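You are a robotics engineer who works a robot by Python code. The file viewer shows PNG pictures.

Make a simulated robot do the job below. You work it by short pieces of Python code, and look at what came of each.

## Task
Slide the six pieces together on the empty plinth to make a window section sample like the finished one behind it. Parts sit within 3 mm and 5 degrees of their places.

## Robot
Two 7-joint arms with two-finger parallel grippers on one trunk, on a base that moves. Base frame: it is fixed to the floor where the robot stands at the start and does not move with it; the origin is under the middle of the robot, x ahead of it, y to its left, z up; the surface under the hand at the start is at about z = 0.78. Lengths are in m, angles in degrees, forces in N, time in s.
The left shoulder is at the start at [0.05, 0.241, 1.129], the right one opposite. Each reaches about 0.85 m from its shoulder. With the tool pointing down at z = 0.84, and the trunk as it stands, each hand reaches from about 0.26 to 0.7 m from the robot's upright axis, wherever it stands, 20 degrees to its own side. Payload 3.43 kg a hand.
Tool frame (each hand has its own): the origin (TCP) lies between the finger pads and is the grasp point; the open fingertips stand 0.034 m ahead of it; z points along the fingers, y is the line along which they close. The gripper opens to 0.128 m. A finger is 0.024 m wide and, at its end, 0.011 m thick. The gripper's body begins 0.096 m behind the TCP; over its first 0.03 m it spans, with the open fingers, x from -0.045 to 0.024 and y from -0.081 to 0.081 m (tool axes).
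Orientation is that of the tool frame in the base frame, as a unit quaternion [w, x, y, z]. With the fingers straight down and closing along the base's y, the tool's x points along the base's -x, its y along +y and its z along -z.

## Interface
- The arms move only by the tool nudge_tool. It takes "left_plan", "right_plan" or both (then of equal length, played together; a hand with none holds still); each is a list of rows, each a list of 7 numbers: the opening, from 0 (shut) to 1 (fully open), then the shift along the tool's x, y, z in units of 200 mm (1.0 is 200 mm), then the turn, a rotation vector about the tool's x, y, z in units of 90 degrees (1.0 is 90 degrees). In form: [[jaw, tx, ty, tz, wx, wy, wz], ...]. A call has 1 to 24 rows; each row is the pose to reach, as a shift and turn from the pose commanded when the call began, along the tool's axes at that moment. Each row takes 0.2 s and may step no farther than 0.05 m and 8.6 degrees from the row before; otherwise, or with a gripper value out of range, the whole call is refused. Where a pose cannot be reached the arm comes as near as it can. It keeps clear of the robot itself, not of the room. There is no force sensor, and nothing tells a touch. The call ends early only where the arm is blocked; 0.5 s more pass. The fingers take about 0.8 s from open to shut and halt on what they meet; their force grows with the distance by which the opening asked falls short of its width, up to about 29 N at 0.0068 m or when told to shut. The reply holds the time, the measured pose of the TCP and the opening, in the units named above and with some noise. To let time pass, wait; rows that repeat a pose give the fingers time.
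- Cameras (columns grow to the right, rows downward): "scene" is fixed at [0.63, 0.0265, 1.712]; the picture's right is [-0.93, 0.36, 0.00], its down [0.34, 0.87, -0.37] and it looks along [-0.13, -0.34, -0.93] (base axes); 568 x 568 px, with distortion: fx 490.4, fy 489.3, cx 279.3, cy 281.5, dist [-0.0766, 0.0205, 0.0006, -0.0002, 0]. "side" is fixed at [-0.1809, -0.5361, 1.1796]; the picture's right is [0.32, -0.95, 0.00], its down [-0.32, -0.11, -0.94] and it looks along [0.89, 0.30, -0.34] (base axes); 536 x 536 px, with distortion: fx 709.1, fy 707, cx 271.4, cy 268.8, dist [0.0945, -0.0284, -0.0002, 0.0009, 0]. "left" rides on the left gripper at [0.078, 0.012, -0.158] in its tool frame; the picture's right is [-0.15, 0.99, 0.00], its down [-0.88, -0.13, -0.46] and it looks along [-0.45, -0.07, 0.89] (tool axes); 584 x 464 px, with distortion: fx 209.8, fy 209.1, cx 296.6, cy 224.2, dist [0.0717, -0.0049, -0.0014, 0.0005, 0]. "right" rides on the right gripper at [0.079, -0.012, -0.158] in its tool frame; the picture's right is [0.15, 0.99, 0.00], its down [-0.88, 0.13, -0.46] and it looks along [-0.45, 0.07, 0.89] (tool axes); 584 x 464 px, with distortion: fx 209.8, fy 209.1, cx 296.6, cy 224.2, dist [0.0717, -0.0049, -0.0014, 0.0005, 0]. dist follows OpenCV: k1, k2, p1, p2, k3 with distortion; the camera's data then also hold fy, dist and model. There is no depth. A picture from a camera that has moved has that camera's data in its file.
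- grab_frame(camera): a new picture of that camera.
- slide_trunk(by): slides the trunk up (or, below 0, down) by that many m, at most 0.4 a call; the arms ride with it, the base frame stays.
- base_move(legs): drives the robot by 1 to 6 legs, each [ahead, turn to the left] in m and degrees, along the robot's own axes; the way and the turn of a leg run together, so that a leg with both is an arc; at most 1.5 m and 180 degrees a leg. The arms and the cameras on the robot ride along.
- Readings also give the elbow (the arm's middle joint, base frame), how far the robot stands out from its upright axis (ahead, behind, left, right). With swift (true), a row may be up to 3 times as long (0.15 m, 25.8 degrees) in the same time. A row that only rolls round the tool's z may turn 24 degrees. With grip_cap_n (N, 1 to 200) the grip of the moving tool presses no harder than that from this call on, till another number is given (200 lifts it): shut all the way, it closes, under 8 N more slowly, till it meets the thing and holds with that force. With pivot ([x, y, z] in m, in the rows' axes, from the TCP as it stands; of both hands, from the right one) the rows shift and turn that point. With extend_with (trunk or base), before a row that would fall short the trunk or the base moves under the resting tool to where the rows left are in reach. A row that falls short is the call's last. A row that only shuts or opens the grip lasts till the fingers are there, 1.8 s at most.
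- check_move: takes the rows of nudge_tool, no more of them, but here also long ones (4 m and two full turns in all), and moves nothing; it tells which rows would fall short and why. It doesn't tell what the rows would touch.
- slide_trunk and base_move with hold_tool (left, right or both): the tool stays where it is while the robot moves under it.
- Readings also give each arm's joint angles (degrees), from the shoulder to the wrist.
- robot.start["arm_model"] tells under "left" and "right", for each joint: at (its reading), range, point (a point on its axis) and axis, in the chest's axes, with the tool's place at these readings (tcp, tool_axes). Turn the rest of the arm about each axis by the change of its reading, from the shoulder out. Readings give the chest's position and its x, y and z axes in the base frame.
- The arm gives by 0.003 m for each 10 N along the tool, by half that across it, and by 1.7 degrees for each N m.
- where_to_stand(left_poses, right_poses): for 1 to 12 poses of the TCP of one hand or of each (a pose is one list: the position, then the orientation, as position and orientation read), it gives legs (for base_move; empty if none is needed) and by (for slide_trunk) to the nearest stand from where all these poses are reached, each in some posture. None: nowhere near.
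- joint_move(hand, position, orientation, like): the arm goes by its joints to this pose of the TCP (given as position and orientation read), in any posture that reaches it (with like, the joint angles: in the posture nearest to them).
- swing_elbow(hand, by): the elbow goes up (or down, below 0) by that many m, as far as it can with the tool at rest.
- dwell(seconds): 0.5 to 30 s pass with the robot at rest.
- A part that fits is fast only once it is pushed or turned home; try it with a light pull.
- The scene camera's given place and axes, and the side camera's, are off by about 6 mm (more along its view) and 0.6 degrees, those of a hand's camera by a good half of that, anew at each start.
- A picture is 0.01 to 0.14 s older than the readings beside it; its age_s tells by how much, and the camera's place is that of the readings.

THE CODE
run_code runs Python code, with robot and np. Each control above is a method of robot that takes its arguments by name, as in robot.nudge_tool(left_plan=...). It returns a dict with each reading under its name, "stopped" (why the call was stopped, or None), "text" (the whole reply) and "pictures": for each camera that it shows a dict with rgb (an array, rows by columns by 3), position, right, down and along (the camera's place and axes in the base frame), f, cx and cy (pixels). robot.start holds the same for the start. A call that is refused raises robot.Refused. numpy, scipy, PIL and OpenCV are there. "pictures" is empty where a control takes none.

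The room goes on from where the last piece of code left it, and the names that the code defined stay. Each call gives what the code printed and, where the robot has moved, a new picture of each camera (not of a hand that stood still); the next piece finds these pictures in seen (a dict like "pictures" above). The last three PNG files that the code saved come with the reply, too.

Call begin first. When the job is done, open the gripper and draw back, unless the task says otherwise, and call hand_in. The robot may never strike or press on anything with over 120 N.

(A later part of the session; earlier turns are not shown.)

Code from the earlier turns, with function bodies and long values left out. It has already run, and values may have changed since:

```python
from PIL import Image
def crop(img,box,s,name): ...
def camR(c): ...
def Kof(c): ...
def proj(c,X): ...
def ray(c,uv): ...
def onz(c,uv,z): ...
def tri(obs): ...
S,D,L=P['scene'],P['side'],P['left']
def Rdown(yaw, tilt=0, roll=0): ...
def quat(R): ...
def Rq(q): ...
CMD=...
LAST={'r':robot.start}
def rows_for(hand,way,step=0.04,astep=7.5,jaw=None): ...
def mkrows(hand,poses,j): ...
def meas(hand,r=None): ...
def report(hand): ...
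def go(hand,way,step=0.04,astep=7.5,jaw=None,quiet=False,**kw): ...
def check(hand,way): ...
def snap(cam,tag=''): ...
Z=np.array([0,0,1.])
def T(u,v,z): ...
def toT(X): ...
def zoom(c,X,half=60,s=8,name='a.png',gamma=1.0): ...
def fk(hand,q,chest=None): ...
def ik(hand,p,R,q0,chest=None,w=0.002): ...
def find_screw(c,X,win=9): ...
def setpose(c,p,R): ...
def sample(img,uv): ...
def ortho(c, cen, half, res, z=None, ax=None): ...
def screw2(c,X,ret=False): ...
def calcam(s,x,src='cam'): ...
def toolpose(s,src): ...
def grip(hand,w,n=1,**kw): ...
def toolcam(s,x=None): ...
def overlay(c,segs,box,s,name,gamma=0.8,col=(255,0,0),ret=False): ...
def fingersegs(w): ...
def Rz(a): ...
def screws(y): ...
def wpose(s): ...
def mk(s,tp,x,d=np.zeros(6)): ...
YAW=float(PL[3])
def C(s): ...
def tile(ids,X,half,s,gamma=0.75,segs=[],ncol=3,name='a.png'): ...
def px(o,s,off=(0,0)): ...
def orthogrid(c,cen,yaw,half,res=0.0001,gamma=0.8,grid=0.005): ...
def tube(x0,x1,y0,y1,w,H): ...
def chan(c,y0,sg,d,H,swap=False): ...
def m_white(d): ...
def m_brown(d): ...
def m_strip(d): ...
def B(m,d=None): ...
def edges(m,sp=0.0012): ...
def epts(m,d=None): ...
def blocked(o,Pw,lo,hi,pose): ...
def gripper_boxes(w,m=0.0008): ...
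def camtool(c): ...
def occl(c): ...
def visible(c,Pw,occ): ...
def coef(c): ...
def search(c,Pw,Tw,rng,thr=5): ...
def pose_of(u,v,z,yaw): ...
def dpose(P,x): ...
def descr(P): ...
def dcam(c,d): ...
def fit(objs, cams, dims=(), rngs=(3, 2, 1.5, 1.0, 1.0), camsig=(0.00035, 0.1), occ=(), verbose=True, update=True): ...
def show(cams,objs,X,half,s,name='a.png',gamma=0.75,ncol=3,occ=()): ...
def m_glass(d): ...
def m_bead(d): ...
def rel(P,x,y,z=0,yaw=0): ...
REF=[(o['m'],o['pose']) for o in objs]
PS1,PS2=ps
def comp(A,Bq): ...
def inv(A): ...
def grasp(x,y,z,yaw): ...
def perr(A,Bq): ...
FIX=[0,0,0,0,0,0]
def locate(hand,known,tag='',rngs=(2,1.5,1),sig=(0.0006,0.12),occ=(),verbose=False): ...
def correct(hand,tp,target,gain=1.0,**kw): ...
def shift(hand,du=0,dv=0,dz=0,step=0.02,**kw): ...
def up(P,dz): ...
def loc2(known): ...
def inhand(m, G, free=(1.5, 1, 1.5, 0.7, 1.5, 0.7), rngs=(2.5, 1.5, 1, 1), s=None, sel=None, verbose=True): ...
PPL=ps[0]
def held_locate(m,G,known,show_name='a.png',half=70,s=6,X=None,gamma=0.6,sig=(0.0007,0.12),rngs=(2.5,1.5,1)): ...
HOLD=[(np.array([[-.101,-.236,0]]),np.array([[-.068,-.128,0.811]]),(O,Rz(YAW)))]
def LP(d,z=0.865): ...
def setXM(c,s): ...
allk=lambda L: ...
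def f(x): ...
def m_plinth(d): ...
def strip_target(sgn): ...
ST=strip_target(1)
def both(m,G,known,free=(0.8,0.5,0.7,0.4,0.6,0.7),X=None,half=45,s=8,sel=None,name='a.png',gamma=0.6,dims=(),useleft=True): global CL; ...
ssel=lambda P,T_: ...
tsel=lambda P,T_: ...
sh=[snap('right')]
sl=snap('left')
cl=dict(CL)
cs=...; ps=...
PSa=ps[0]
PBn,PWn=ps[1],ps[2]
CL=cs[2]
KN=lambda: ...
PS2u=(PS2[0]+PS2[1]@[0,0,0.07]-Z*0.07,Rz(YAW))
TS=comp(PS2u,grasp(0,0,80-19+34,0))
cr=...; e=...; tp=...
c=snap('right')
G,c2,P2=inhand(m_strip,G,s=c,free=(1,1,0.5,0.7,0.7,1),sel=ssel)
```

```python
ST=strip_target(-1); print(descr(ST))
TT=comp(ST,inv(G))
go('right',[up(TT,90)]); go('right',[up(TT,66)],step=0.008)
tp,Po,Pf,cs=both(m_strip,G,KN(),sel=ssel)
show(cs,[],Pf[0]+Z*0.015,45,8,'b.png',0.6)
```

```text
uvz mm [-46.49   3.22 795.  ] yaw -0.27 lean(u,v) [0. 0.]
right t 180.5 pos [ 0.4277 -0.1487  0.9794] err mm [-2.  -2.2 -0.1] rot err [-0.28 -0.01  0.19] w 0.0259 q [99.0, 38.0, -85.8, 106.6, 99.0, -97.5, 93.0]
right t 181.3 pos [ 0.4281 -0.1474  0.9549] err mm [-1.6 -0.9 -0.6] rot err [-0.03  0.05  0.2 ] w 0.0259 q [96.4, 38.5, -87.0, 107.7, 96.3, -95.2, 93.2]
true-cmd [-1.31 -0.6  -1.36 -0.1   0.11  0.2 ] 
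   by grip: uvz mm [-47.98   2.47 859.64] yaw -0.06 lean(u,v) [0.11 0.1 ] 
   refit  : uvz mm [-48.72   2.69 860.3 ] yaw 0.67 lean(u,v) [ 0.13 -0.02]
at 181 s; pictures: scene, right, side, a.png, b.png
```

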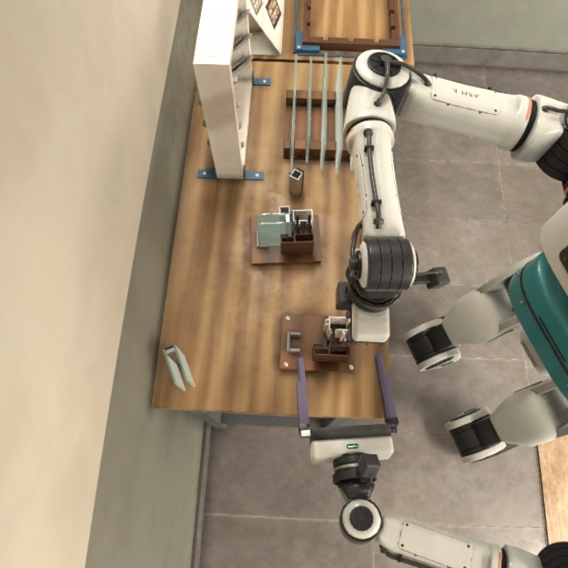

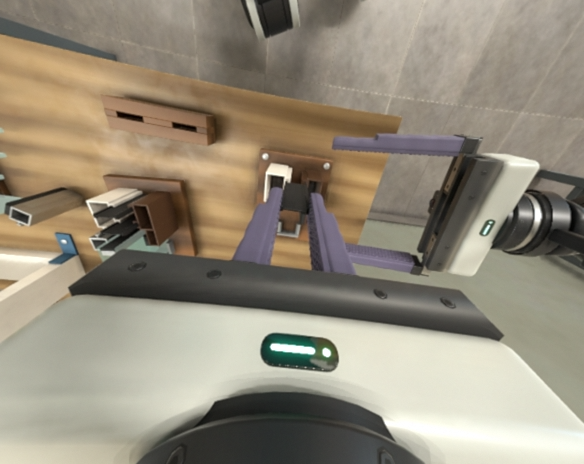

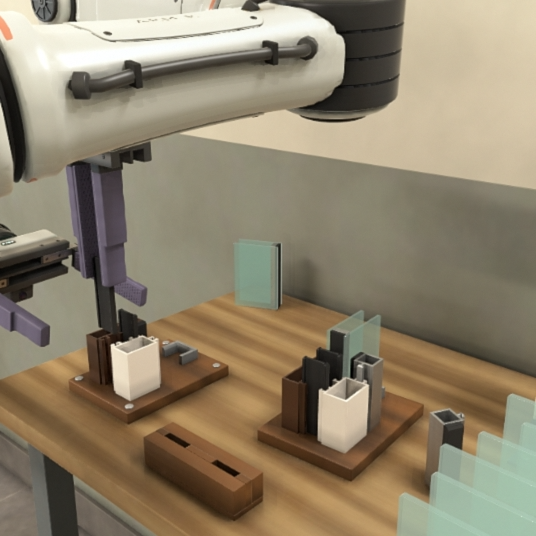

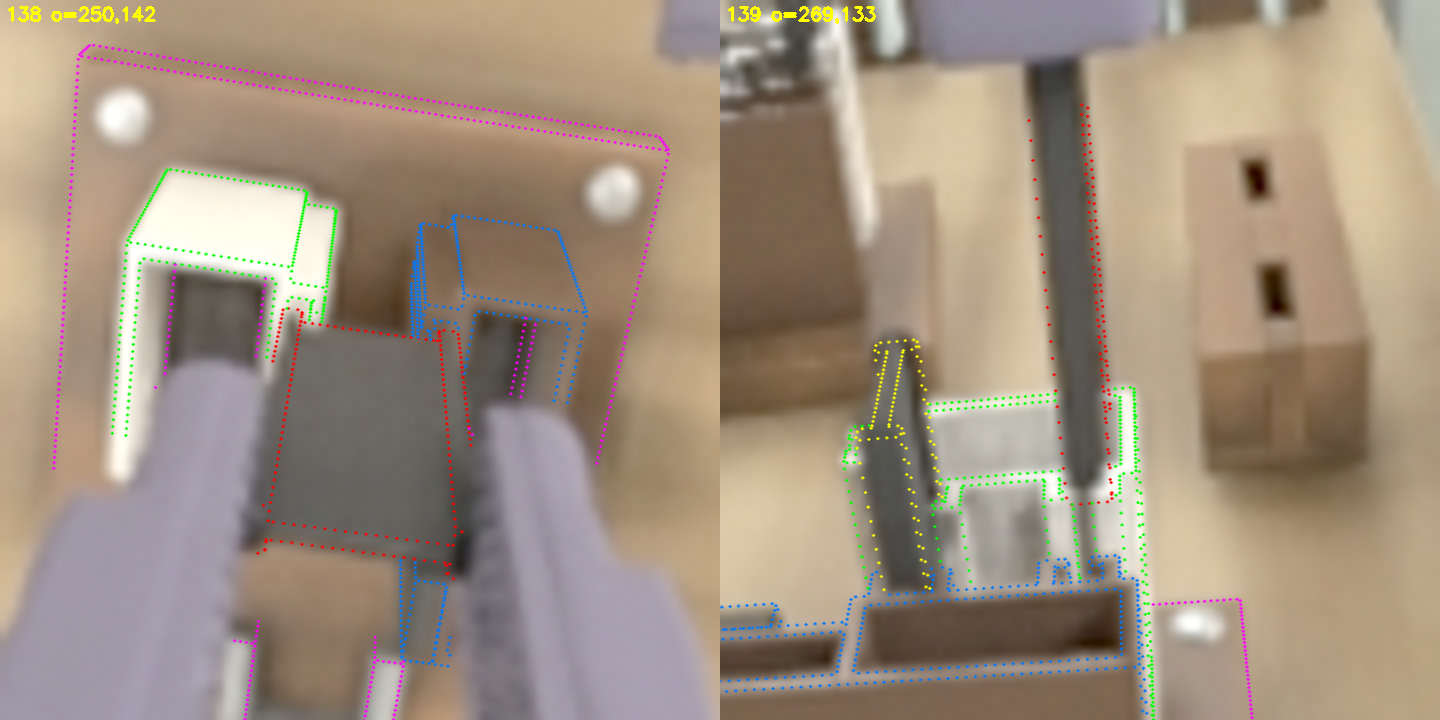

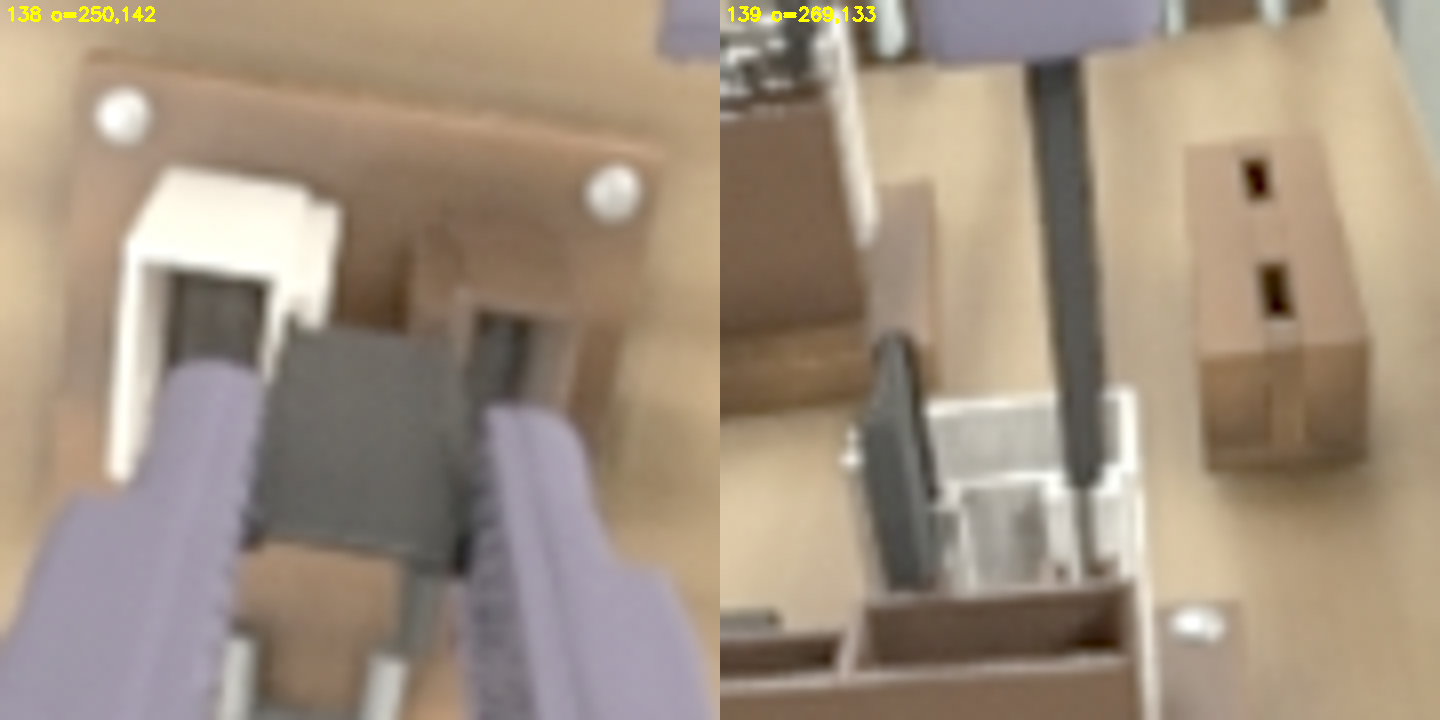

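```python
G=comp(inv(tp),dpose(Pf,np.r_[0.0001,0,0,0,0,np.radians(-0.3)]))
go('right',[dpose(tuple(CMD['right']),np.r_[0.0014,0.0003,-0.003,0,0,np.radians(-0.5)])],quiet=True)
for i in range(3):
    tp,Po,Pf,cs=both(m_strip,G,KN(),sel=ssel,name=None); e=(perr(Pf,ST)+perr(Po,ST))/2; print(e.round(2))
    if Pf[0][2]<0.8525: break
    shift('right',-e[0]*0.55,-e[1]*0.55,-3)
tp,Po,Pf,cs=both(m_strip,G,KN(),sel=ssel); print(perr(Pf,ST).round(2))
```

```text
true-cmd [-0.44 -0.73 -1.09 -0.16  0.14  0.13] 
   by grip: uvz mm [-46.41   2.75 857.56] yaw -0.20 lean(u,v) [0.16 0.04] 
   refit  : uvz mm [-46.71   2.96 858.11] yaw 0.10 lean(u,v) [ 0.39 -0.1 ]
[-0.07 -0.37 62.84  0.03  0.28  0.21]
true-cmd [-0.35 -0.23 -0.67 -0.13  0.09  0.15] 
   by grip: uvz mm [-46.19   3.51 854.98] yaw -0.18 lean(u,v) [0.1  0.01] 
   refit  : uvz mm [-46.5    3.57 855.54] yaw 0.10 lean(u,v) [ 0.27 -0.11]
[ 0.15  0.31 60.26  0.05  0.18  0.22]
true-cmd [ 0.19 -0.18 -0.44 -0.18  0.11  0.19] 
   by grip: uvz mm [-45.76   3.3  852.21] yaw -0.15 lean(u,v) [0.12 0.06] 
   refit  : uvz mm [-46.14   3.35 852.8 ] yaw 0.16 lean(u,v) [ 0.29 -0.04]
[ 0.54  0.1  57.51 -0.01  0.21  0.28]
true-cmd [ 0.5  -0.14 -1.56 -0.14  0.14  0.16] 
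   by grip: uvz mm [-45.79   3.36 848.1 ] yaw -0.17 lean(u,v) [0.15 0.01] 
   refit  : uvz mm [-46.24   3.38 848.76] yaw 0.14 lean(u,v) [0.37 0.07]
[ 0.25  0.15 53.76 -0.07  0.37  0.4 ]
at 184 s; pictures: scene, right, side, a.png
```

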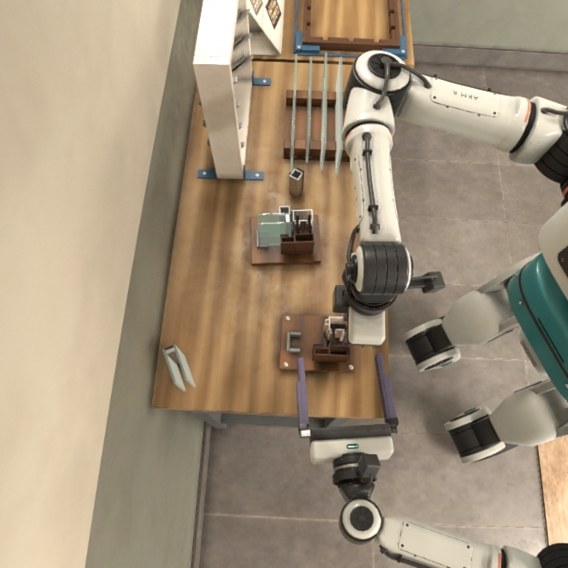

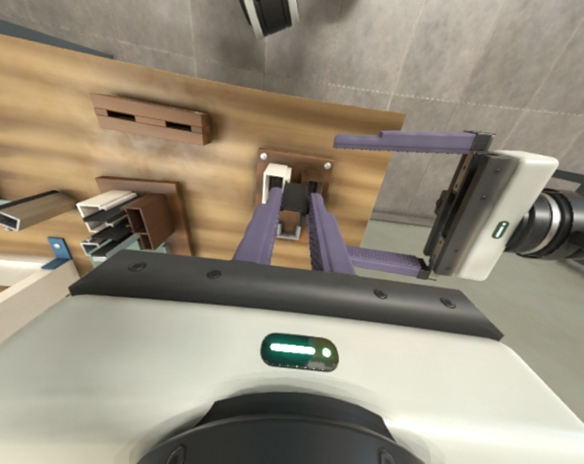

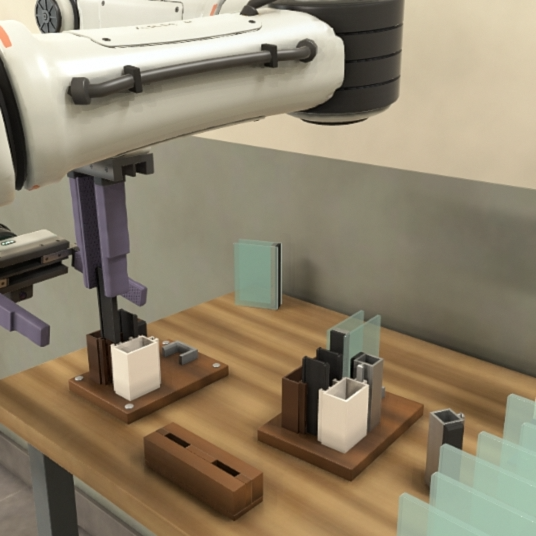

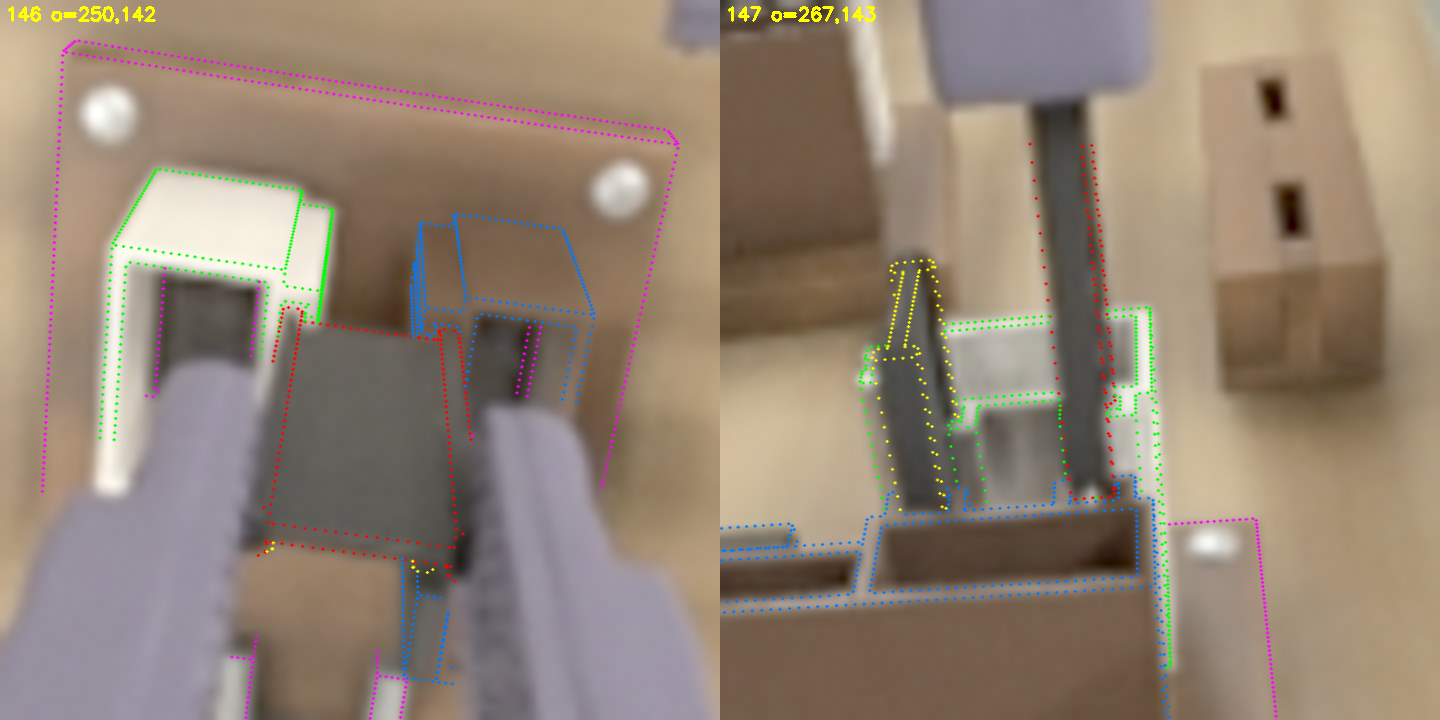

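```python
G=comp(inv(tp),Pf)
for du,dz in((-0.15,-2.5),(0,-3),(0,-3),(0,-3),(-0.1,-6),(0,-7),(-0.1,-7),(0,-7),(0,-6),(0,-5)):
    shift('right',du,0,dz,step=0.0025)
    tp,Po,Pf,cs=both(m_strip,G,KN(),sel=tsel,X=T(-0.046,0.003,0.86))
    if perr(tp,CMD['right'])[2]>0.8 or Pf[0][2]-Po[0][2]>0.0015: print('resistance'); break
print('fingertip z',tp[0][2]-0.034)
```

```text
true-cmd [ 0.51 -0.11 -1.73 -0.13  0.1   0.11] 
   by grip: uvz mm [-46.32   3.41 846.08] yaw 0.09 lean(u,v) [0.34 0.06] 
   refit  : uvz mm [-46.6    3.43 846.68] yaw 0.31 lean(u,v) [ 0.81 -0.  ]
true-cmd [ 0.54 -0.06 -0.12 -0.12  0.13  0.16] 
   by grip: uvz mm [-46.33   3.48 844.7 ] yaw 0.14 lean(u,v) [0.36 0.05] 
   refit  : uvz mm [-46.75   3.48 845.57] yaw 0.41 lean(u,v) [ 1.15 -0.  ]
true-cmd [ 0.63 -0.01 -0.14 -0.14  0.11  0.21] 
   by grip: uvz mm [-46.22   3.5  841.68] yaw 0.19 lean(u,v) [0.34 0.07] 
   refit  : uvz mm [-46.33   3.44 841.67] yaw 0.34 lean(u,v) [0.13 0.02]
true-cmd [ 0.76  0.03 -0.8  -0.1   0.14  0.16] 
   by grip: uvz mm [-46.13   3.6  838.01] yaw 0.14 lean(u,v) [0.38 0.03] 
   refit  : uvz mm [-46.41   3.48 838.23] yaw 0.23 lean(u,v) [0.33 0.01]
true-cmd [-0.25  0.17 -0.89 -0.11  0.14  0.21] 
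   by grip: uvz mm [-47.24   3.72 831.93] yaw 0.19 lean(u,v) [0.38 0.05] 
   refit  : uvz mm [-47.03   3.59 831.93] yaw 0.08 lean(u,v) [0.1  0.05]
true-cmd [ 0.72  0.21 -1.43 -0.11  0.09  0.2 ] 
   by grip: uvz mm [-46.19   3.77 824.39] yaw 0.18 lean(u,v) [0.32 0.04] 
   refit  : uvz mm [-46.49   3.65 824.58] yaw 0.20 lean(u,v) [0.33 0.05]
true-cmd [ 0.6  -0.66 -0.88 -0.1   0.16  0.17] 
   by grip: uvz mm [-46.52   2.92 817.93] yaw 0.14 lean(u,v) [0.39 0.03] 
   refit  : uvz mm [-46.78   2.98 818.06] yaw 0.12 lean(u,v) [0.34 0.01]
true-cmd [ 0.6  -0.26 -1.13 -0.11  0.12  0.2 ] 
   by grip: uvz mm [-46.45   3.29 810.68] yaw 0.18 lean(u,v) [0.35 0.05] 
   refit  : uvz mm [-46.59   3.46 810.67] yaw 0.30 lean(u,v) [0.34 0.14]
true-cmd [ 0.38  0.44  0.37 -0.13  0.04  0.3 ] 
   by grip: uvz mm [-46.54   3.96 806.19] yaw 0.28 lean(u,v) [0.27 0.06] 
   refit  : uvz mm [-46.73   3.82 806.36] yaw 0.43 lean(u,v) [ 0.33 -0.02]
true-cmd [ 0.61 -0.48  0.47 -0.13  0.03  0.31] 
   by grip: uvz mm [-46.31   3.04 801.29] yaw 0.29 lean(u,v) [0.27 0.06] 
   refit  : uvz mm [-46.31   3.   801.35] yaw 0.35 lean(u,v) [0.32 0.01]
fingertip z 0.8604994092690412
at 192 s; pictures: scene, right, side, a.png
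```

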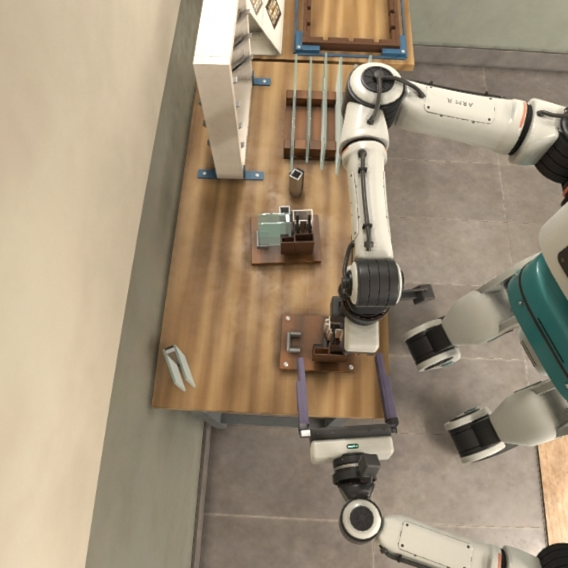

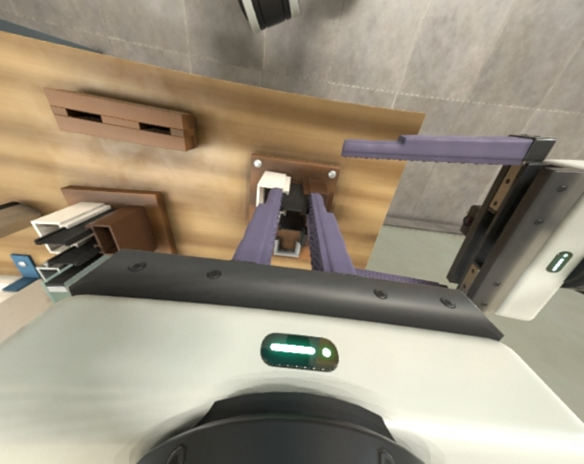

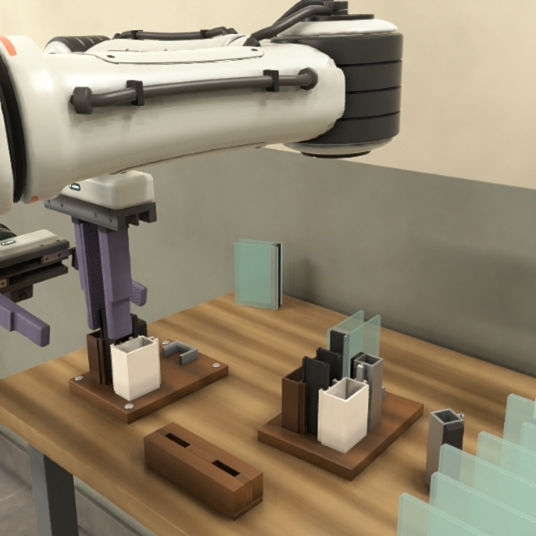

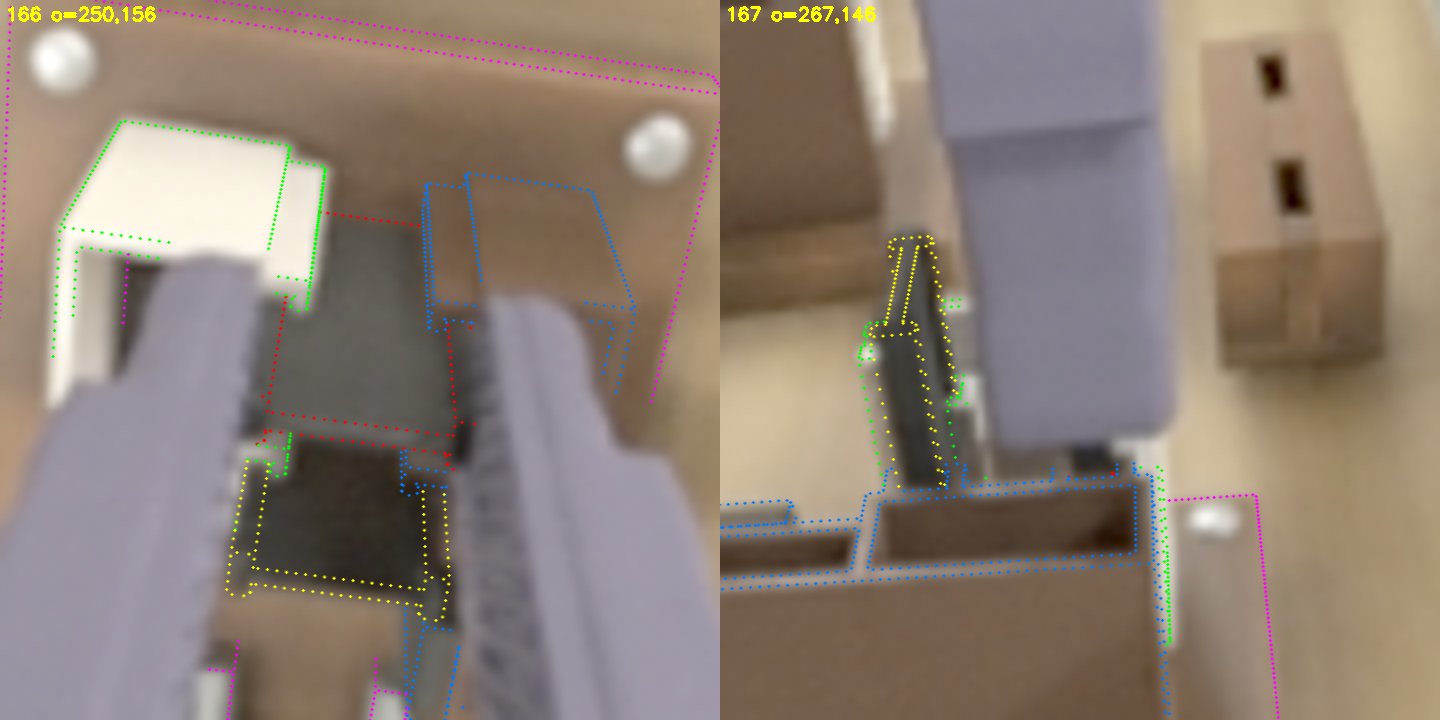

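```python
for dz in(-3,-2.5,-1.5,-1.2):
    shift('right',0,0.1,dz,step=0.002)
    tp,Po,Pf,cs=both(m_strip,G,KN(),sel=tsel,name=None,useleft=False); print('fingertip z',tp[0][2]-0.034)
    if perr(tp,CMD['right'])[2]>1.5 or Pf[0][2]-Po[0][2]>0.0015 or Po[0][2]<0.7935: print('stop'); break
grip('right',0.040,2)
shift('right',dz=12,step=0.006); shift('right',dz=25,step=0.015)
sh=[snap('right')]
go('right',[(T(0.03,-0.02,0.935),Rdown(YAW))],quiet=True); sh.append(snap('right'))
sl=snap('left'); cl=dict(CL); cl['rgb']=sl['rgb']; cl['id']=sl['id']; cl['occ']=[]
ps,cs=fit([dict(m=m_strip,pose=ST,free=[1,1,3,0.4,0.4,1]),dict(m=m_strip,pose=PSa,free=[1,1,3,0.4,0.4,1]),dict(m=m_brown,pose=PBn,free=[.3,.3,.3,0,0,.5]),dict(m=m_white,pose=PWn,free=[.3,.3,.3,0,0,.5]),dict(m=m_plinth,pose=PPL,free=FIX)],[C(s) for s in sh]+[cl],rngs=(2.5,1.5,1))
PSb,PSa,PBn,PWn=ps[:4]
KN=lambda:[(m_brown,PBn),(m_white,PWn),(m_plinth,PPL),(m_strip,PSa),(m_strip,PSb)]
show(cs,KN(),T(-0.03,0,0.85),50,5,'a.png',0.6); show(cs,[],T(-0.03,0,0.85),50,5,'b.png',0.6)
```

```text
true-cmd [ 0.64  0.33 -0.39 -0.17 -0.    0.19] 
   by grip: uvz mm [-46.22   3.89 797.42] yaw 0.17 lean(u,v) [0.23 0.1 ] 
   refit  : uvz mm [-46.21   3.82 797.43] yaw 0.18 lean(u,v) [0.24 0.07]
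fingertip z 0.8566331105701024
true-cmd [ 0.59  0.2  -0.8  -0.14  0.05  0.25] 
   by grip: uvz mm [-46.36   3.91 794.52] yaw 0.23 lean(u,v) [0.29 0.07] 
   refit  : uvz mm [-46.32   3.83 794.54] yaw 0.25 lean(u,v) [0.31 0.02]
fingertip z 0.853729960048754
true-cmd [ 0.5   0.11  0.01 -0.17  0.05  0.26] 
   by grip: uvz mm [-46.44   3.87 793.83] yaw 0.24 lean(u,v) [0.28 0.1 ] 
   refit  : uvz mm [-46.43   3.76 793.84] yaw 0.28 lean(u,v) [0.29 0.05]
fingertip z 0.8530407473673863
true-cmd [ 0.49  0.02  1.18 -0.16  0.04  0.26] 
   by grip: uvz mm [-46.45   3.89 793.79] yaw 0.24 lean(u,v) [0.28 0.09] 
   refit  : uvz mm [-46.45   3.78 793.79] yaw 0.28 lean(u,v) [0.27 0.03]
fingertip z 0.8530032142518208
grip right asked 0.04 width 0.04 None
n 4308 median |r| px 0.22
  m_strip uvz mm [-46.42   3.93 796.35] yaw -0.08 lean(u,v) [-0.02  0.07] sd [0.37 0.42 0.33] [0.32 0.29 0.41]
  m_strip uvz mm [-22.4    3.51 794.84] yaw 0.61 lean(u,v) [0.04 0.02] sd [0.31 0.44 0.47] [0.34 0.24 0.46]
  m_brown uvz mm [-34.47  27.36 795.18] yaw 0.01 lean(u,v) [0. 0.] sd [0.09 0.09 0.13] [0.   0.   0.15]
  m_white uvz mm [-34.93 -23.51 794.9 ] yaw -0.62 lean(u,v) [0. 0.] sd [0.09 0.08 0.16] [0.   0.   0.16]
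  m_plinth uvz mm [  0.     0.   793.87] yaw 0.01 lean(u,v) [0. 0.] sd [0. 0. 0.] [0. 0. 0.]
  cam shifts mm [0.2, 0.3, 0.1]
at 198 s; pictures: scene, right, side, a.png, b.png
```

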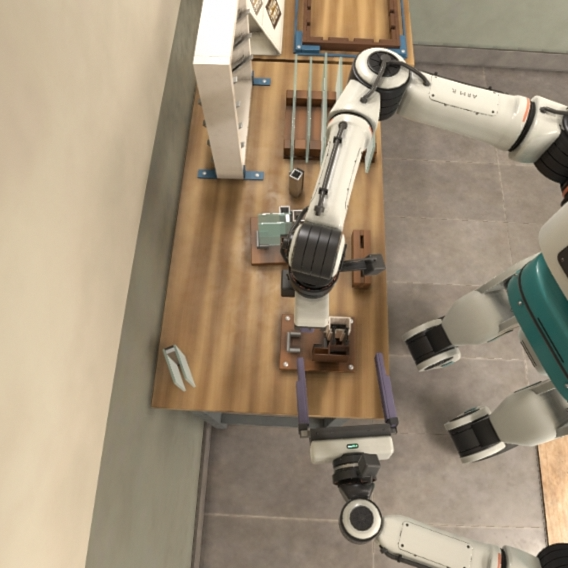

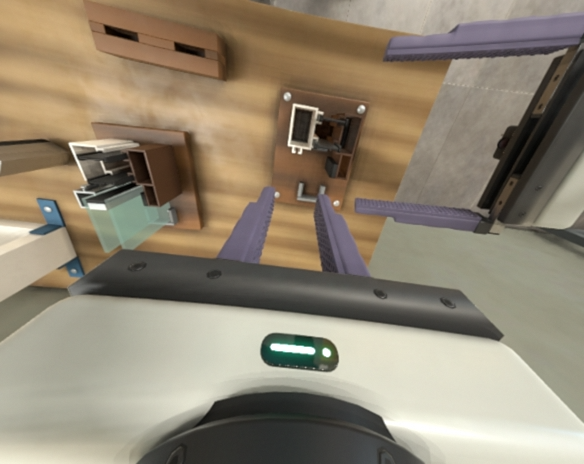

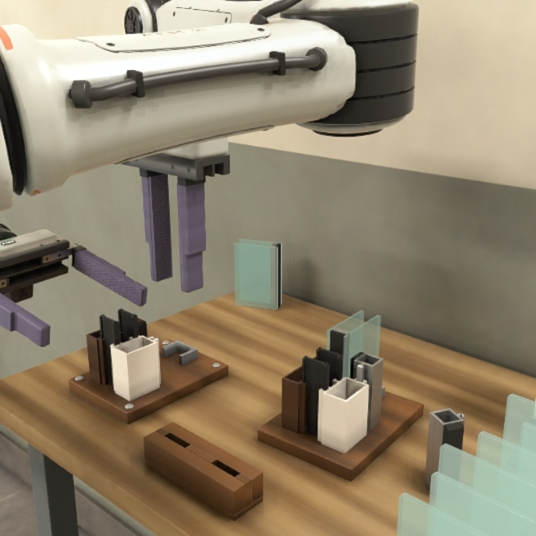

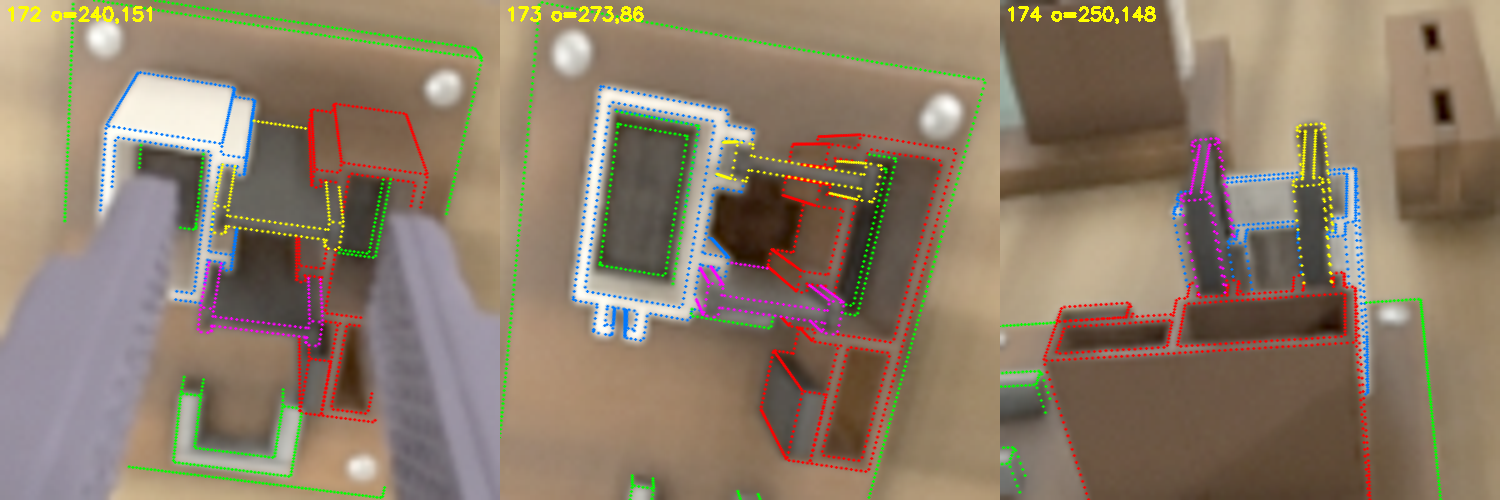

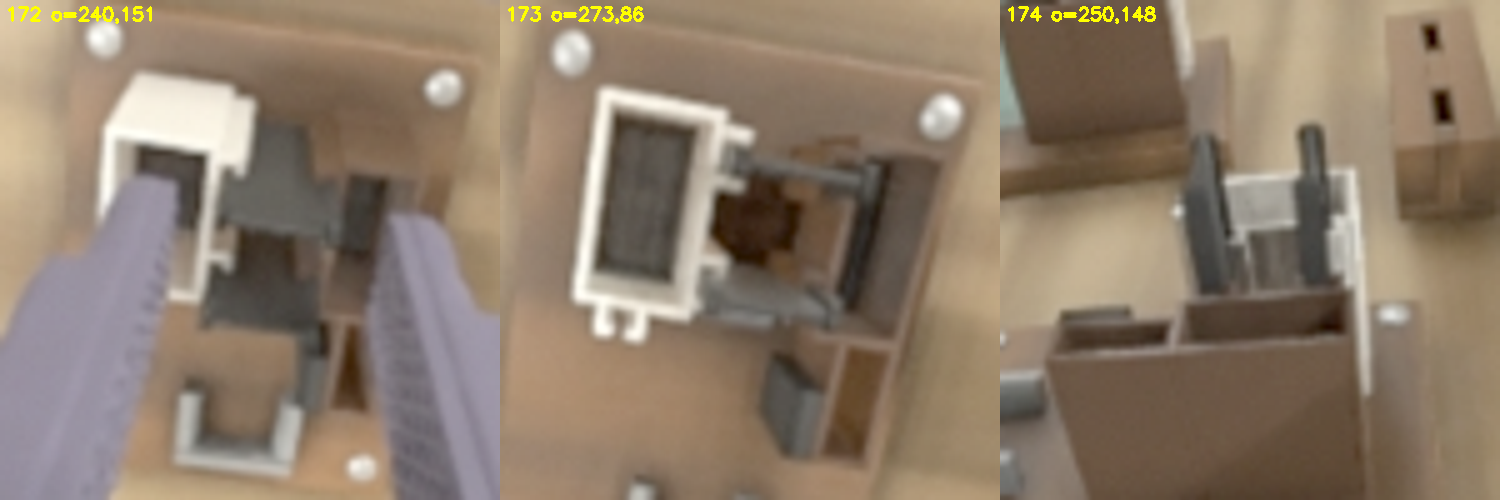

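```python
go('left',[LP(0.16,0.92),(np.array([0.42,0.2,1.03]),Rdown(YAW+96,-40))])
tile([44,47,65,76,35,92],T(0.27,0.06,0.83),80,3,0.8,name='a.png')
```

```text
left t 200.8 pos [0.4198 0.1994 1.0286] err mm [-0.2 -0.6 -1.4] rot err [-0.12 -0.2   0.17] w 0.1282 q [82.8, 59.6, -66.2, 97.2, 126.0, -91.9, 115.7]
at 201 s; pictures: scene, left, side, a.png
```

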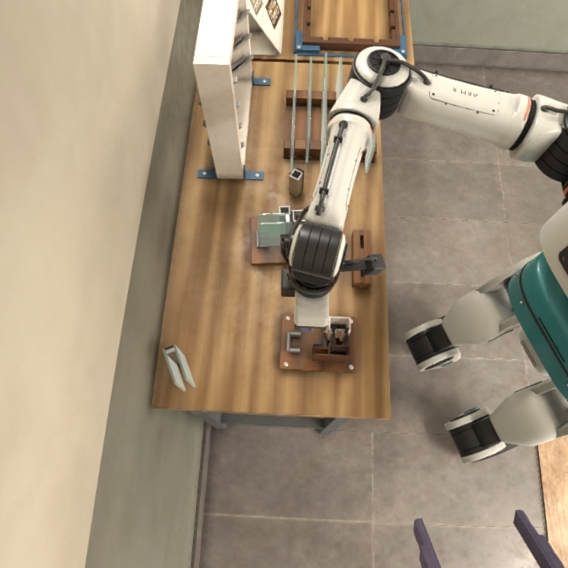

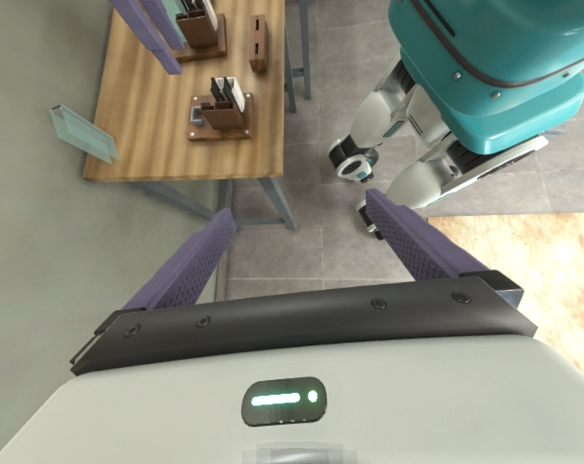

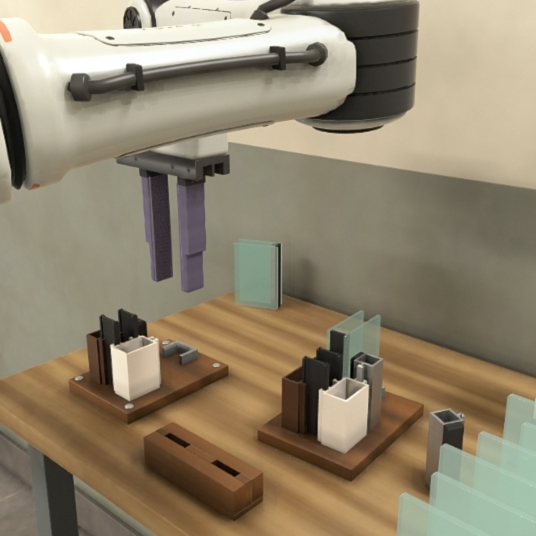

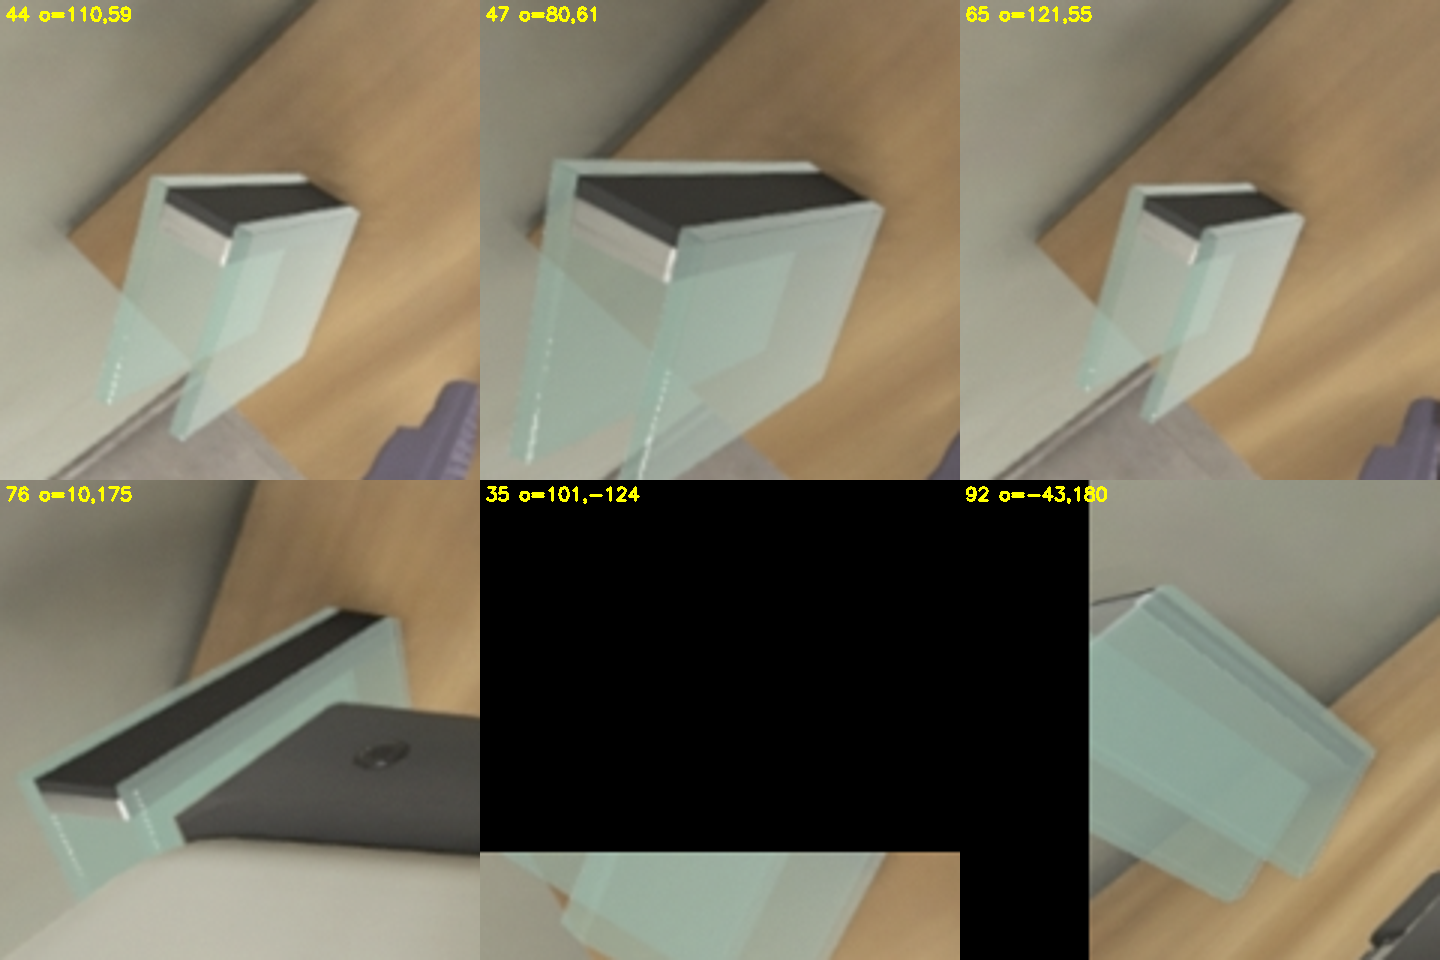

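```python
p44=px((110,59),3)
g=toT(onz(C(44),[p44(360,211),p44(304,356),p44(305,175)],0.781)); print(g)
d=g[1]-g[0]; yg=np.degrees(np.arctan2(d[1],d[0])); cen=(g[1]+g[2])/2; print(yg,cen)
ps,cs=fit([dict(m=m_glass,pose=pose_of(cen[0],cen[1],0.781,yg),free=[3,3,0.5,0,0,4])],[C(i) for i in(44,47,65,76,92,90)],rngs=(4,3,2,1.5,1),camsig=(0.0006,0.12))
PG=ps[0]; show(cs,[(m_glass,PG)],PG[0]+Z*.05,80,3,'a.png',0.8)
print('table back edge',toT(onz(C(44),[p44(68,235),p44(315,0)],0.781)))
sl=snap('left'); c=C(sl)
Image.fromarray(sl['rgb'][:320,:340]).resize((1020,960),Image.BICUBIC).save('b.png')
print('scene skirting',toT(onz(S,[(210,440),(203,560),(205,440),(198,560)],0.0)),toT(onz(S,[(205,440),(198,560),(203,430),(193,566)],0.08)))
```

```text
[[0.2611 0.0358 0.781 ]
 [0.2329 0.0944 0.781 ]
 [0.281  0.0445 0.781 ]]
115.64727368938915 [0.257  0.0694 0.781 ]
n 2296 median |r| px 0.15
  m_glass uvz mm [257.67  71.33 780.7 ] yaw 115.14 lean(u,v) [0. 0.] sd [0.29 0.31 0.27] [0.   0.   0.08]
  cam shifts mm [1.1, 0.7, 0.4, 0.3, 0.6, 0.8]
table back edge [[0.3145 0.1345 0.781 ]
 [0.3145 0.0046 0.781 ]]
scene skirting [[0.303  0.1526 0.    ]
 [0.2928 0.5179 0.    ]
 [0.3198 0.1534 0.    ]
 [0.3084 0.5188 0.    ]] [[0.3079 0.1576 0.08  ]
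 [0.2971 0.5059 0.08  ]
 [0.3173 0.1268 0.08  ]
 [0.3105 0.523  0.08  ]]
at 201 s; pictures: a.png, b.png
```

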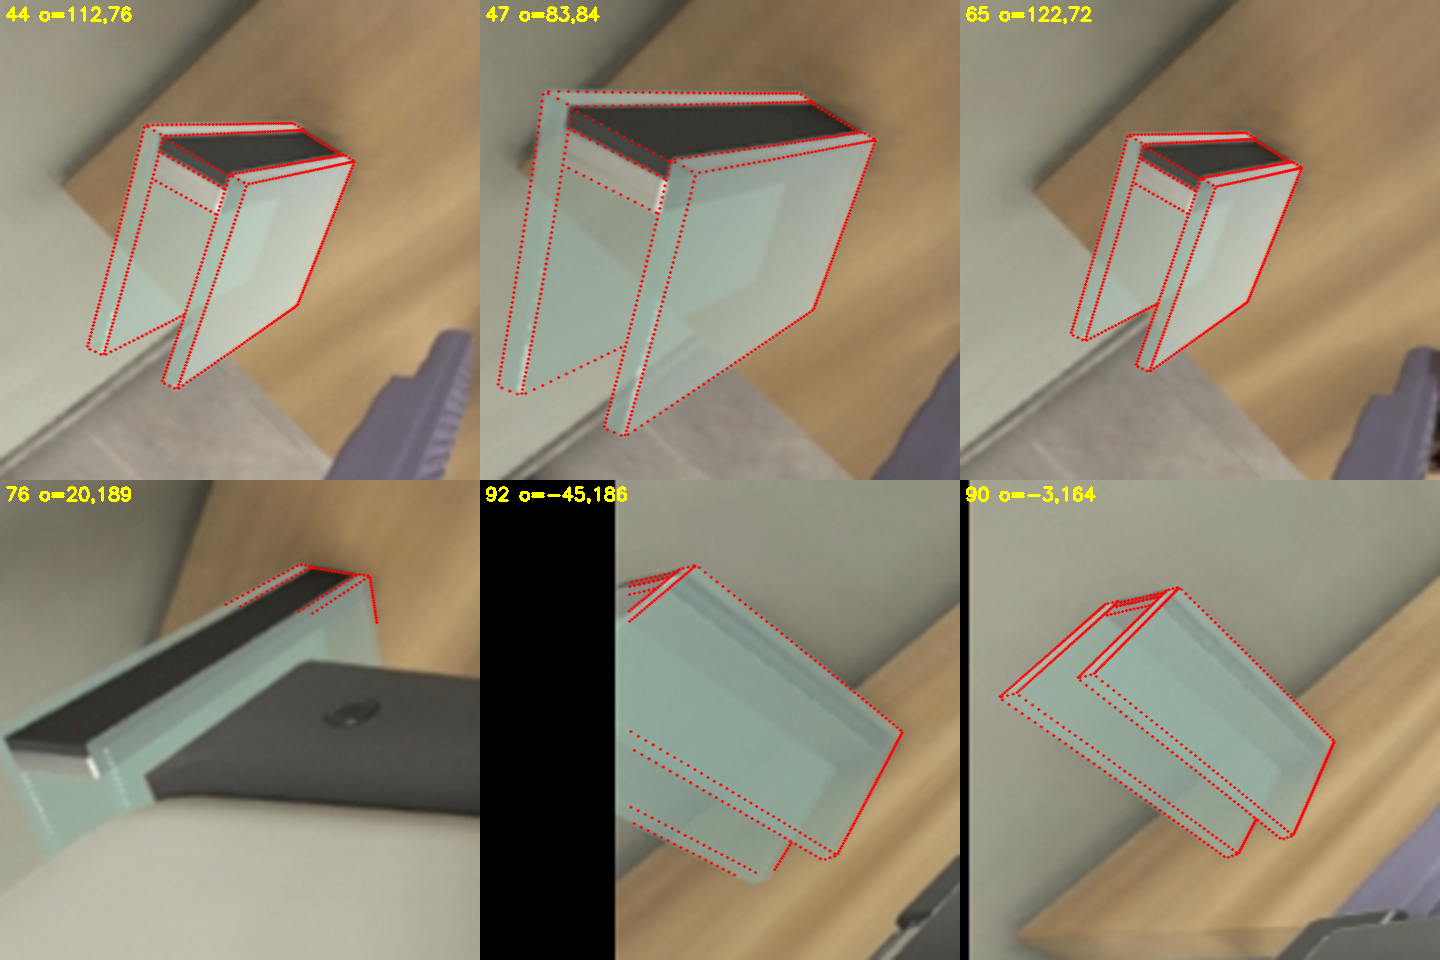

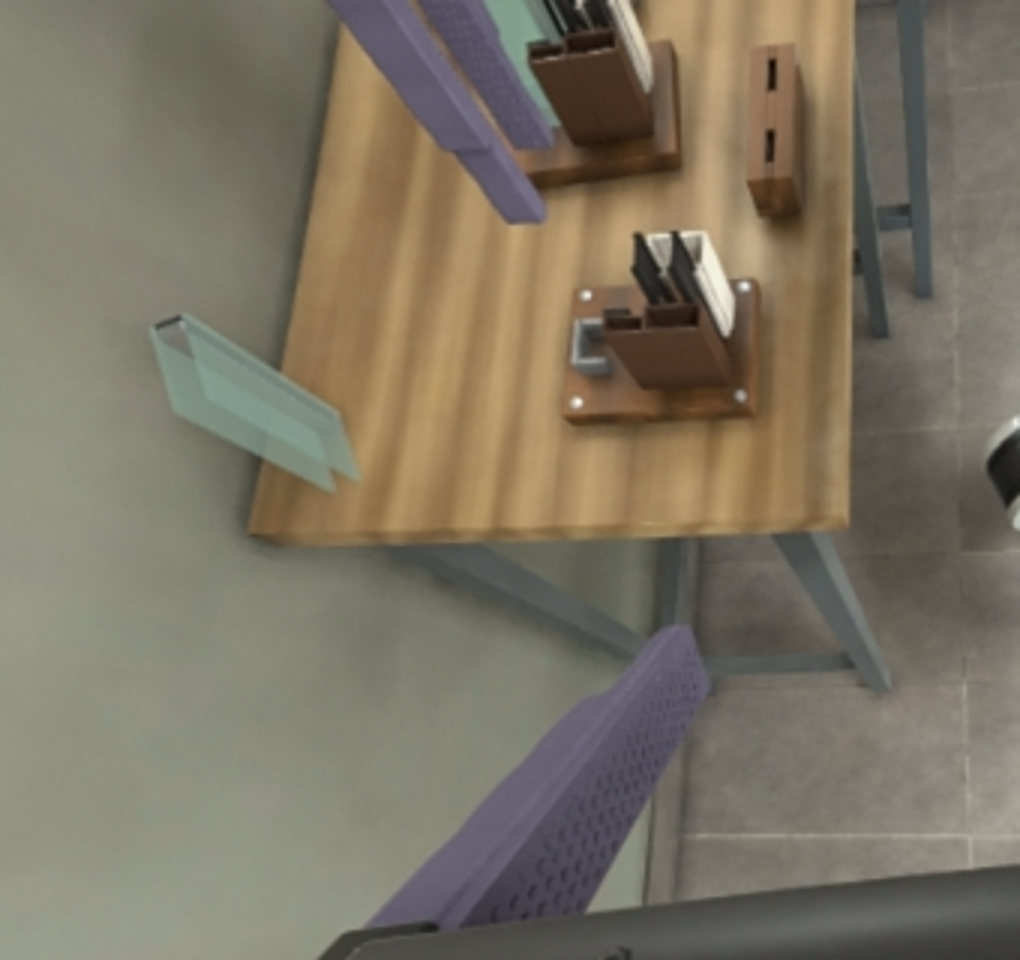

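```python
go('left',[(np.array([0.38,0.25,1.05]),Rdown(YAW+60,-20))],quiet=True)
yg=115.14
RG=Rdown(YAW+yg-90,30); hG=Rz(YAW+yg-90)@[1,0,0]
tip=PG[0]+hG*0.008; tip[2]=0.876-0.032
TG=(tip-RG[:,2]*0.034,RG)
def back(P,d): return (P[0]-P[1][:,2]*d*1e-3,P[1])
way=[(T(0.10,0.0,0.98),Rdown(YAW+15,15)),up(back(TG,70),20),back(TG,60)]
print(check('right',way+[TG,up(TG,30)]))
q=ik('right',*TG,LAST['r']['right_joint angles']); print(q,toT(fk('right',q[0])[2]))
cor=np.array([[x,y,z] for x in(-.045,.024) for y in(-.085,.085) for z in(-.096,-.16)]+[[x,y,.034] for x in(-.012,.012) for y in(-.054,.054)])
print('max u of gripper',toT(cor@RG.T+TG[0])[:,0].max())
go('right',way,jaw=0.086/0.128,step=0.03)
tp,c=locate('right',[(m_glass,PG)],rngs=(3,2,1.5,1),sig=(0.001,0.12)); print(perr(tp,back(TG,60)).round(2))
show([c],[(m_glass,PG)],PG[0]+Z*.05,80,6,'a.png',0.8)
```

```text
every row is in reach
(array([ 87.9,  23. , -96.9,  53.5,  76.3, -57. ,  34.9]), np.float64(0.0), np.float64(0.0)) [[-0.3835 -0.1761  1.1279]
 [-0.3576 -0.2351  1.1279]
 [-0.2647 -0.2341  1.1248]
 [-0.0482 -0.2118  1.1149]
 [ 0.0239 -0.1463  1.1037]
 [ 0.1426  0.0175  1.0776]
 [ 0.1675  0.0292  1.03  ]]
max u of gripper 0.2972592844012215
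right t 204.7 pos [ 0.7006 -0.2091  0.9237] err mm [ 2.9 -1.3 -1.7] rot err [-0.08  0.09  0.16] w 0.0864 q [90.6, 29.4, -91.0, 66.4, 72.1, -65.6, 39.5]
true-cmd [ 2.69  0.59 -1.83 -0.15  0.01  0.08]  reading-cmd [ 2.77 -0.33 -1.67 -0.13 -0.04  0.1 ]
[ 2.69  0.59 -1.83 -0.15  0.01  0.08]
at 205 s; pictures: scene, right, left, side, a.png
```

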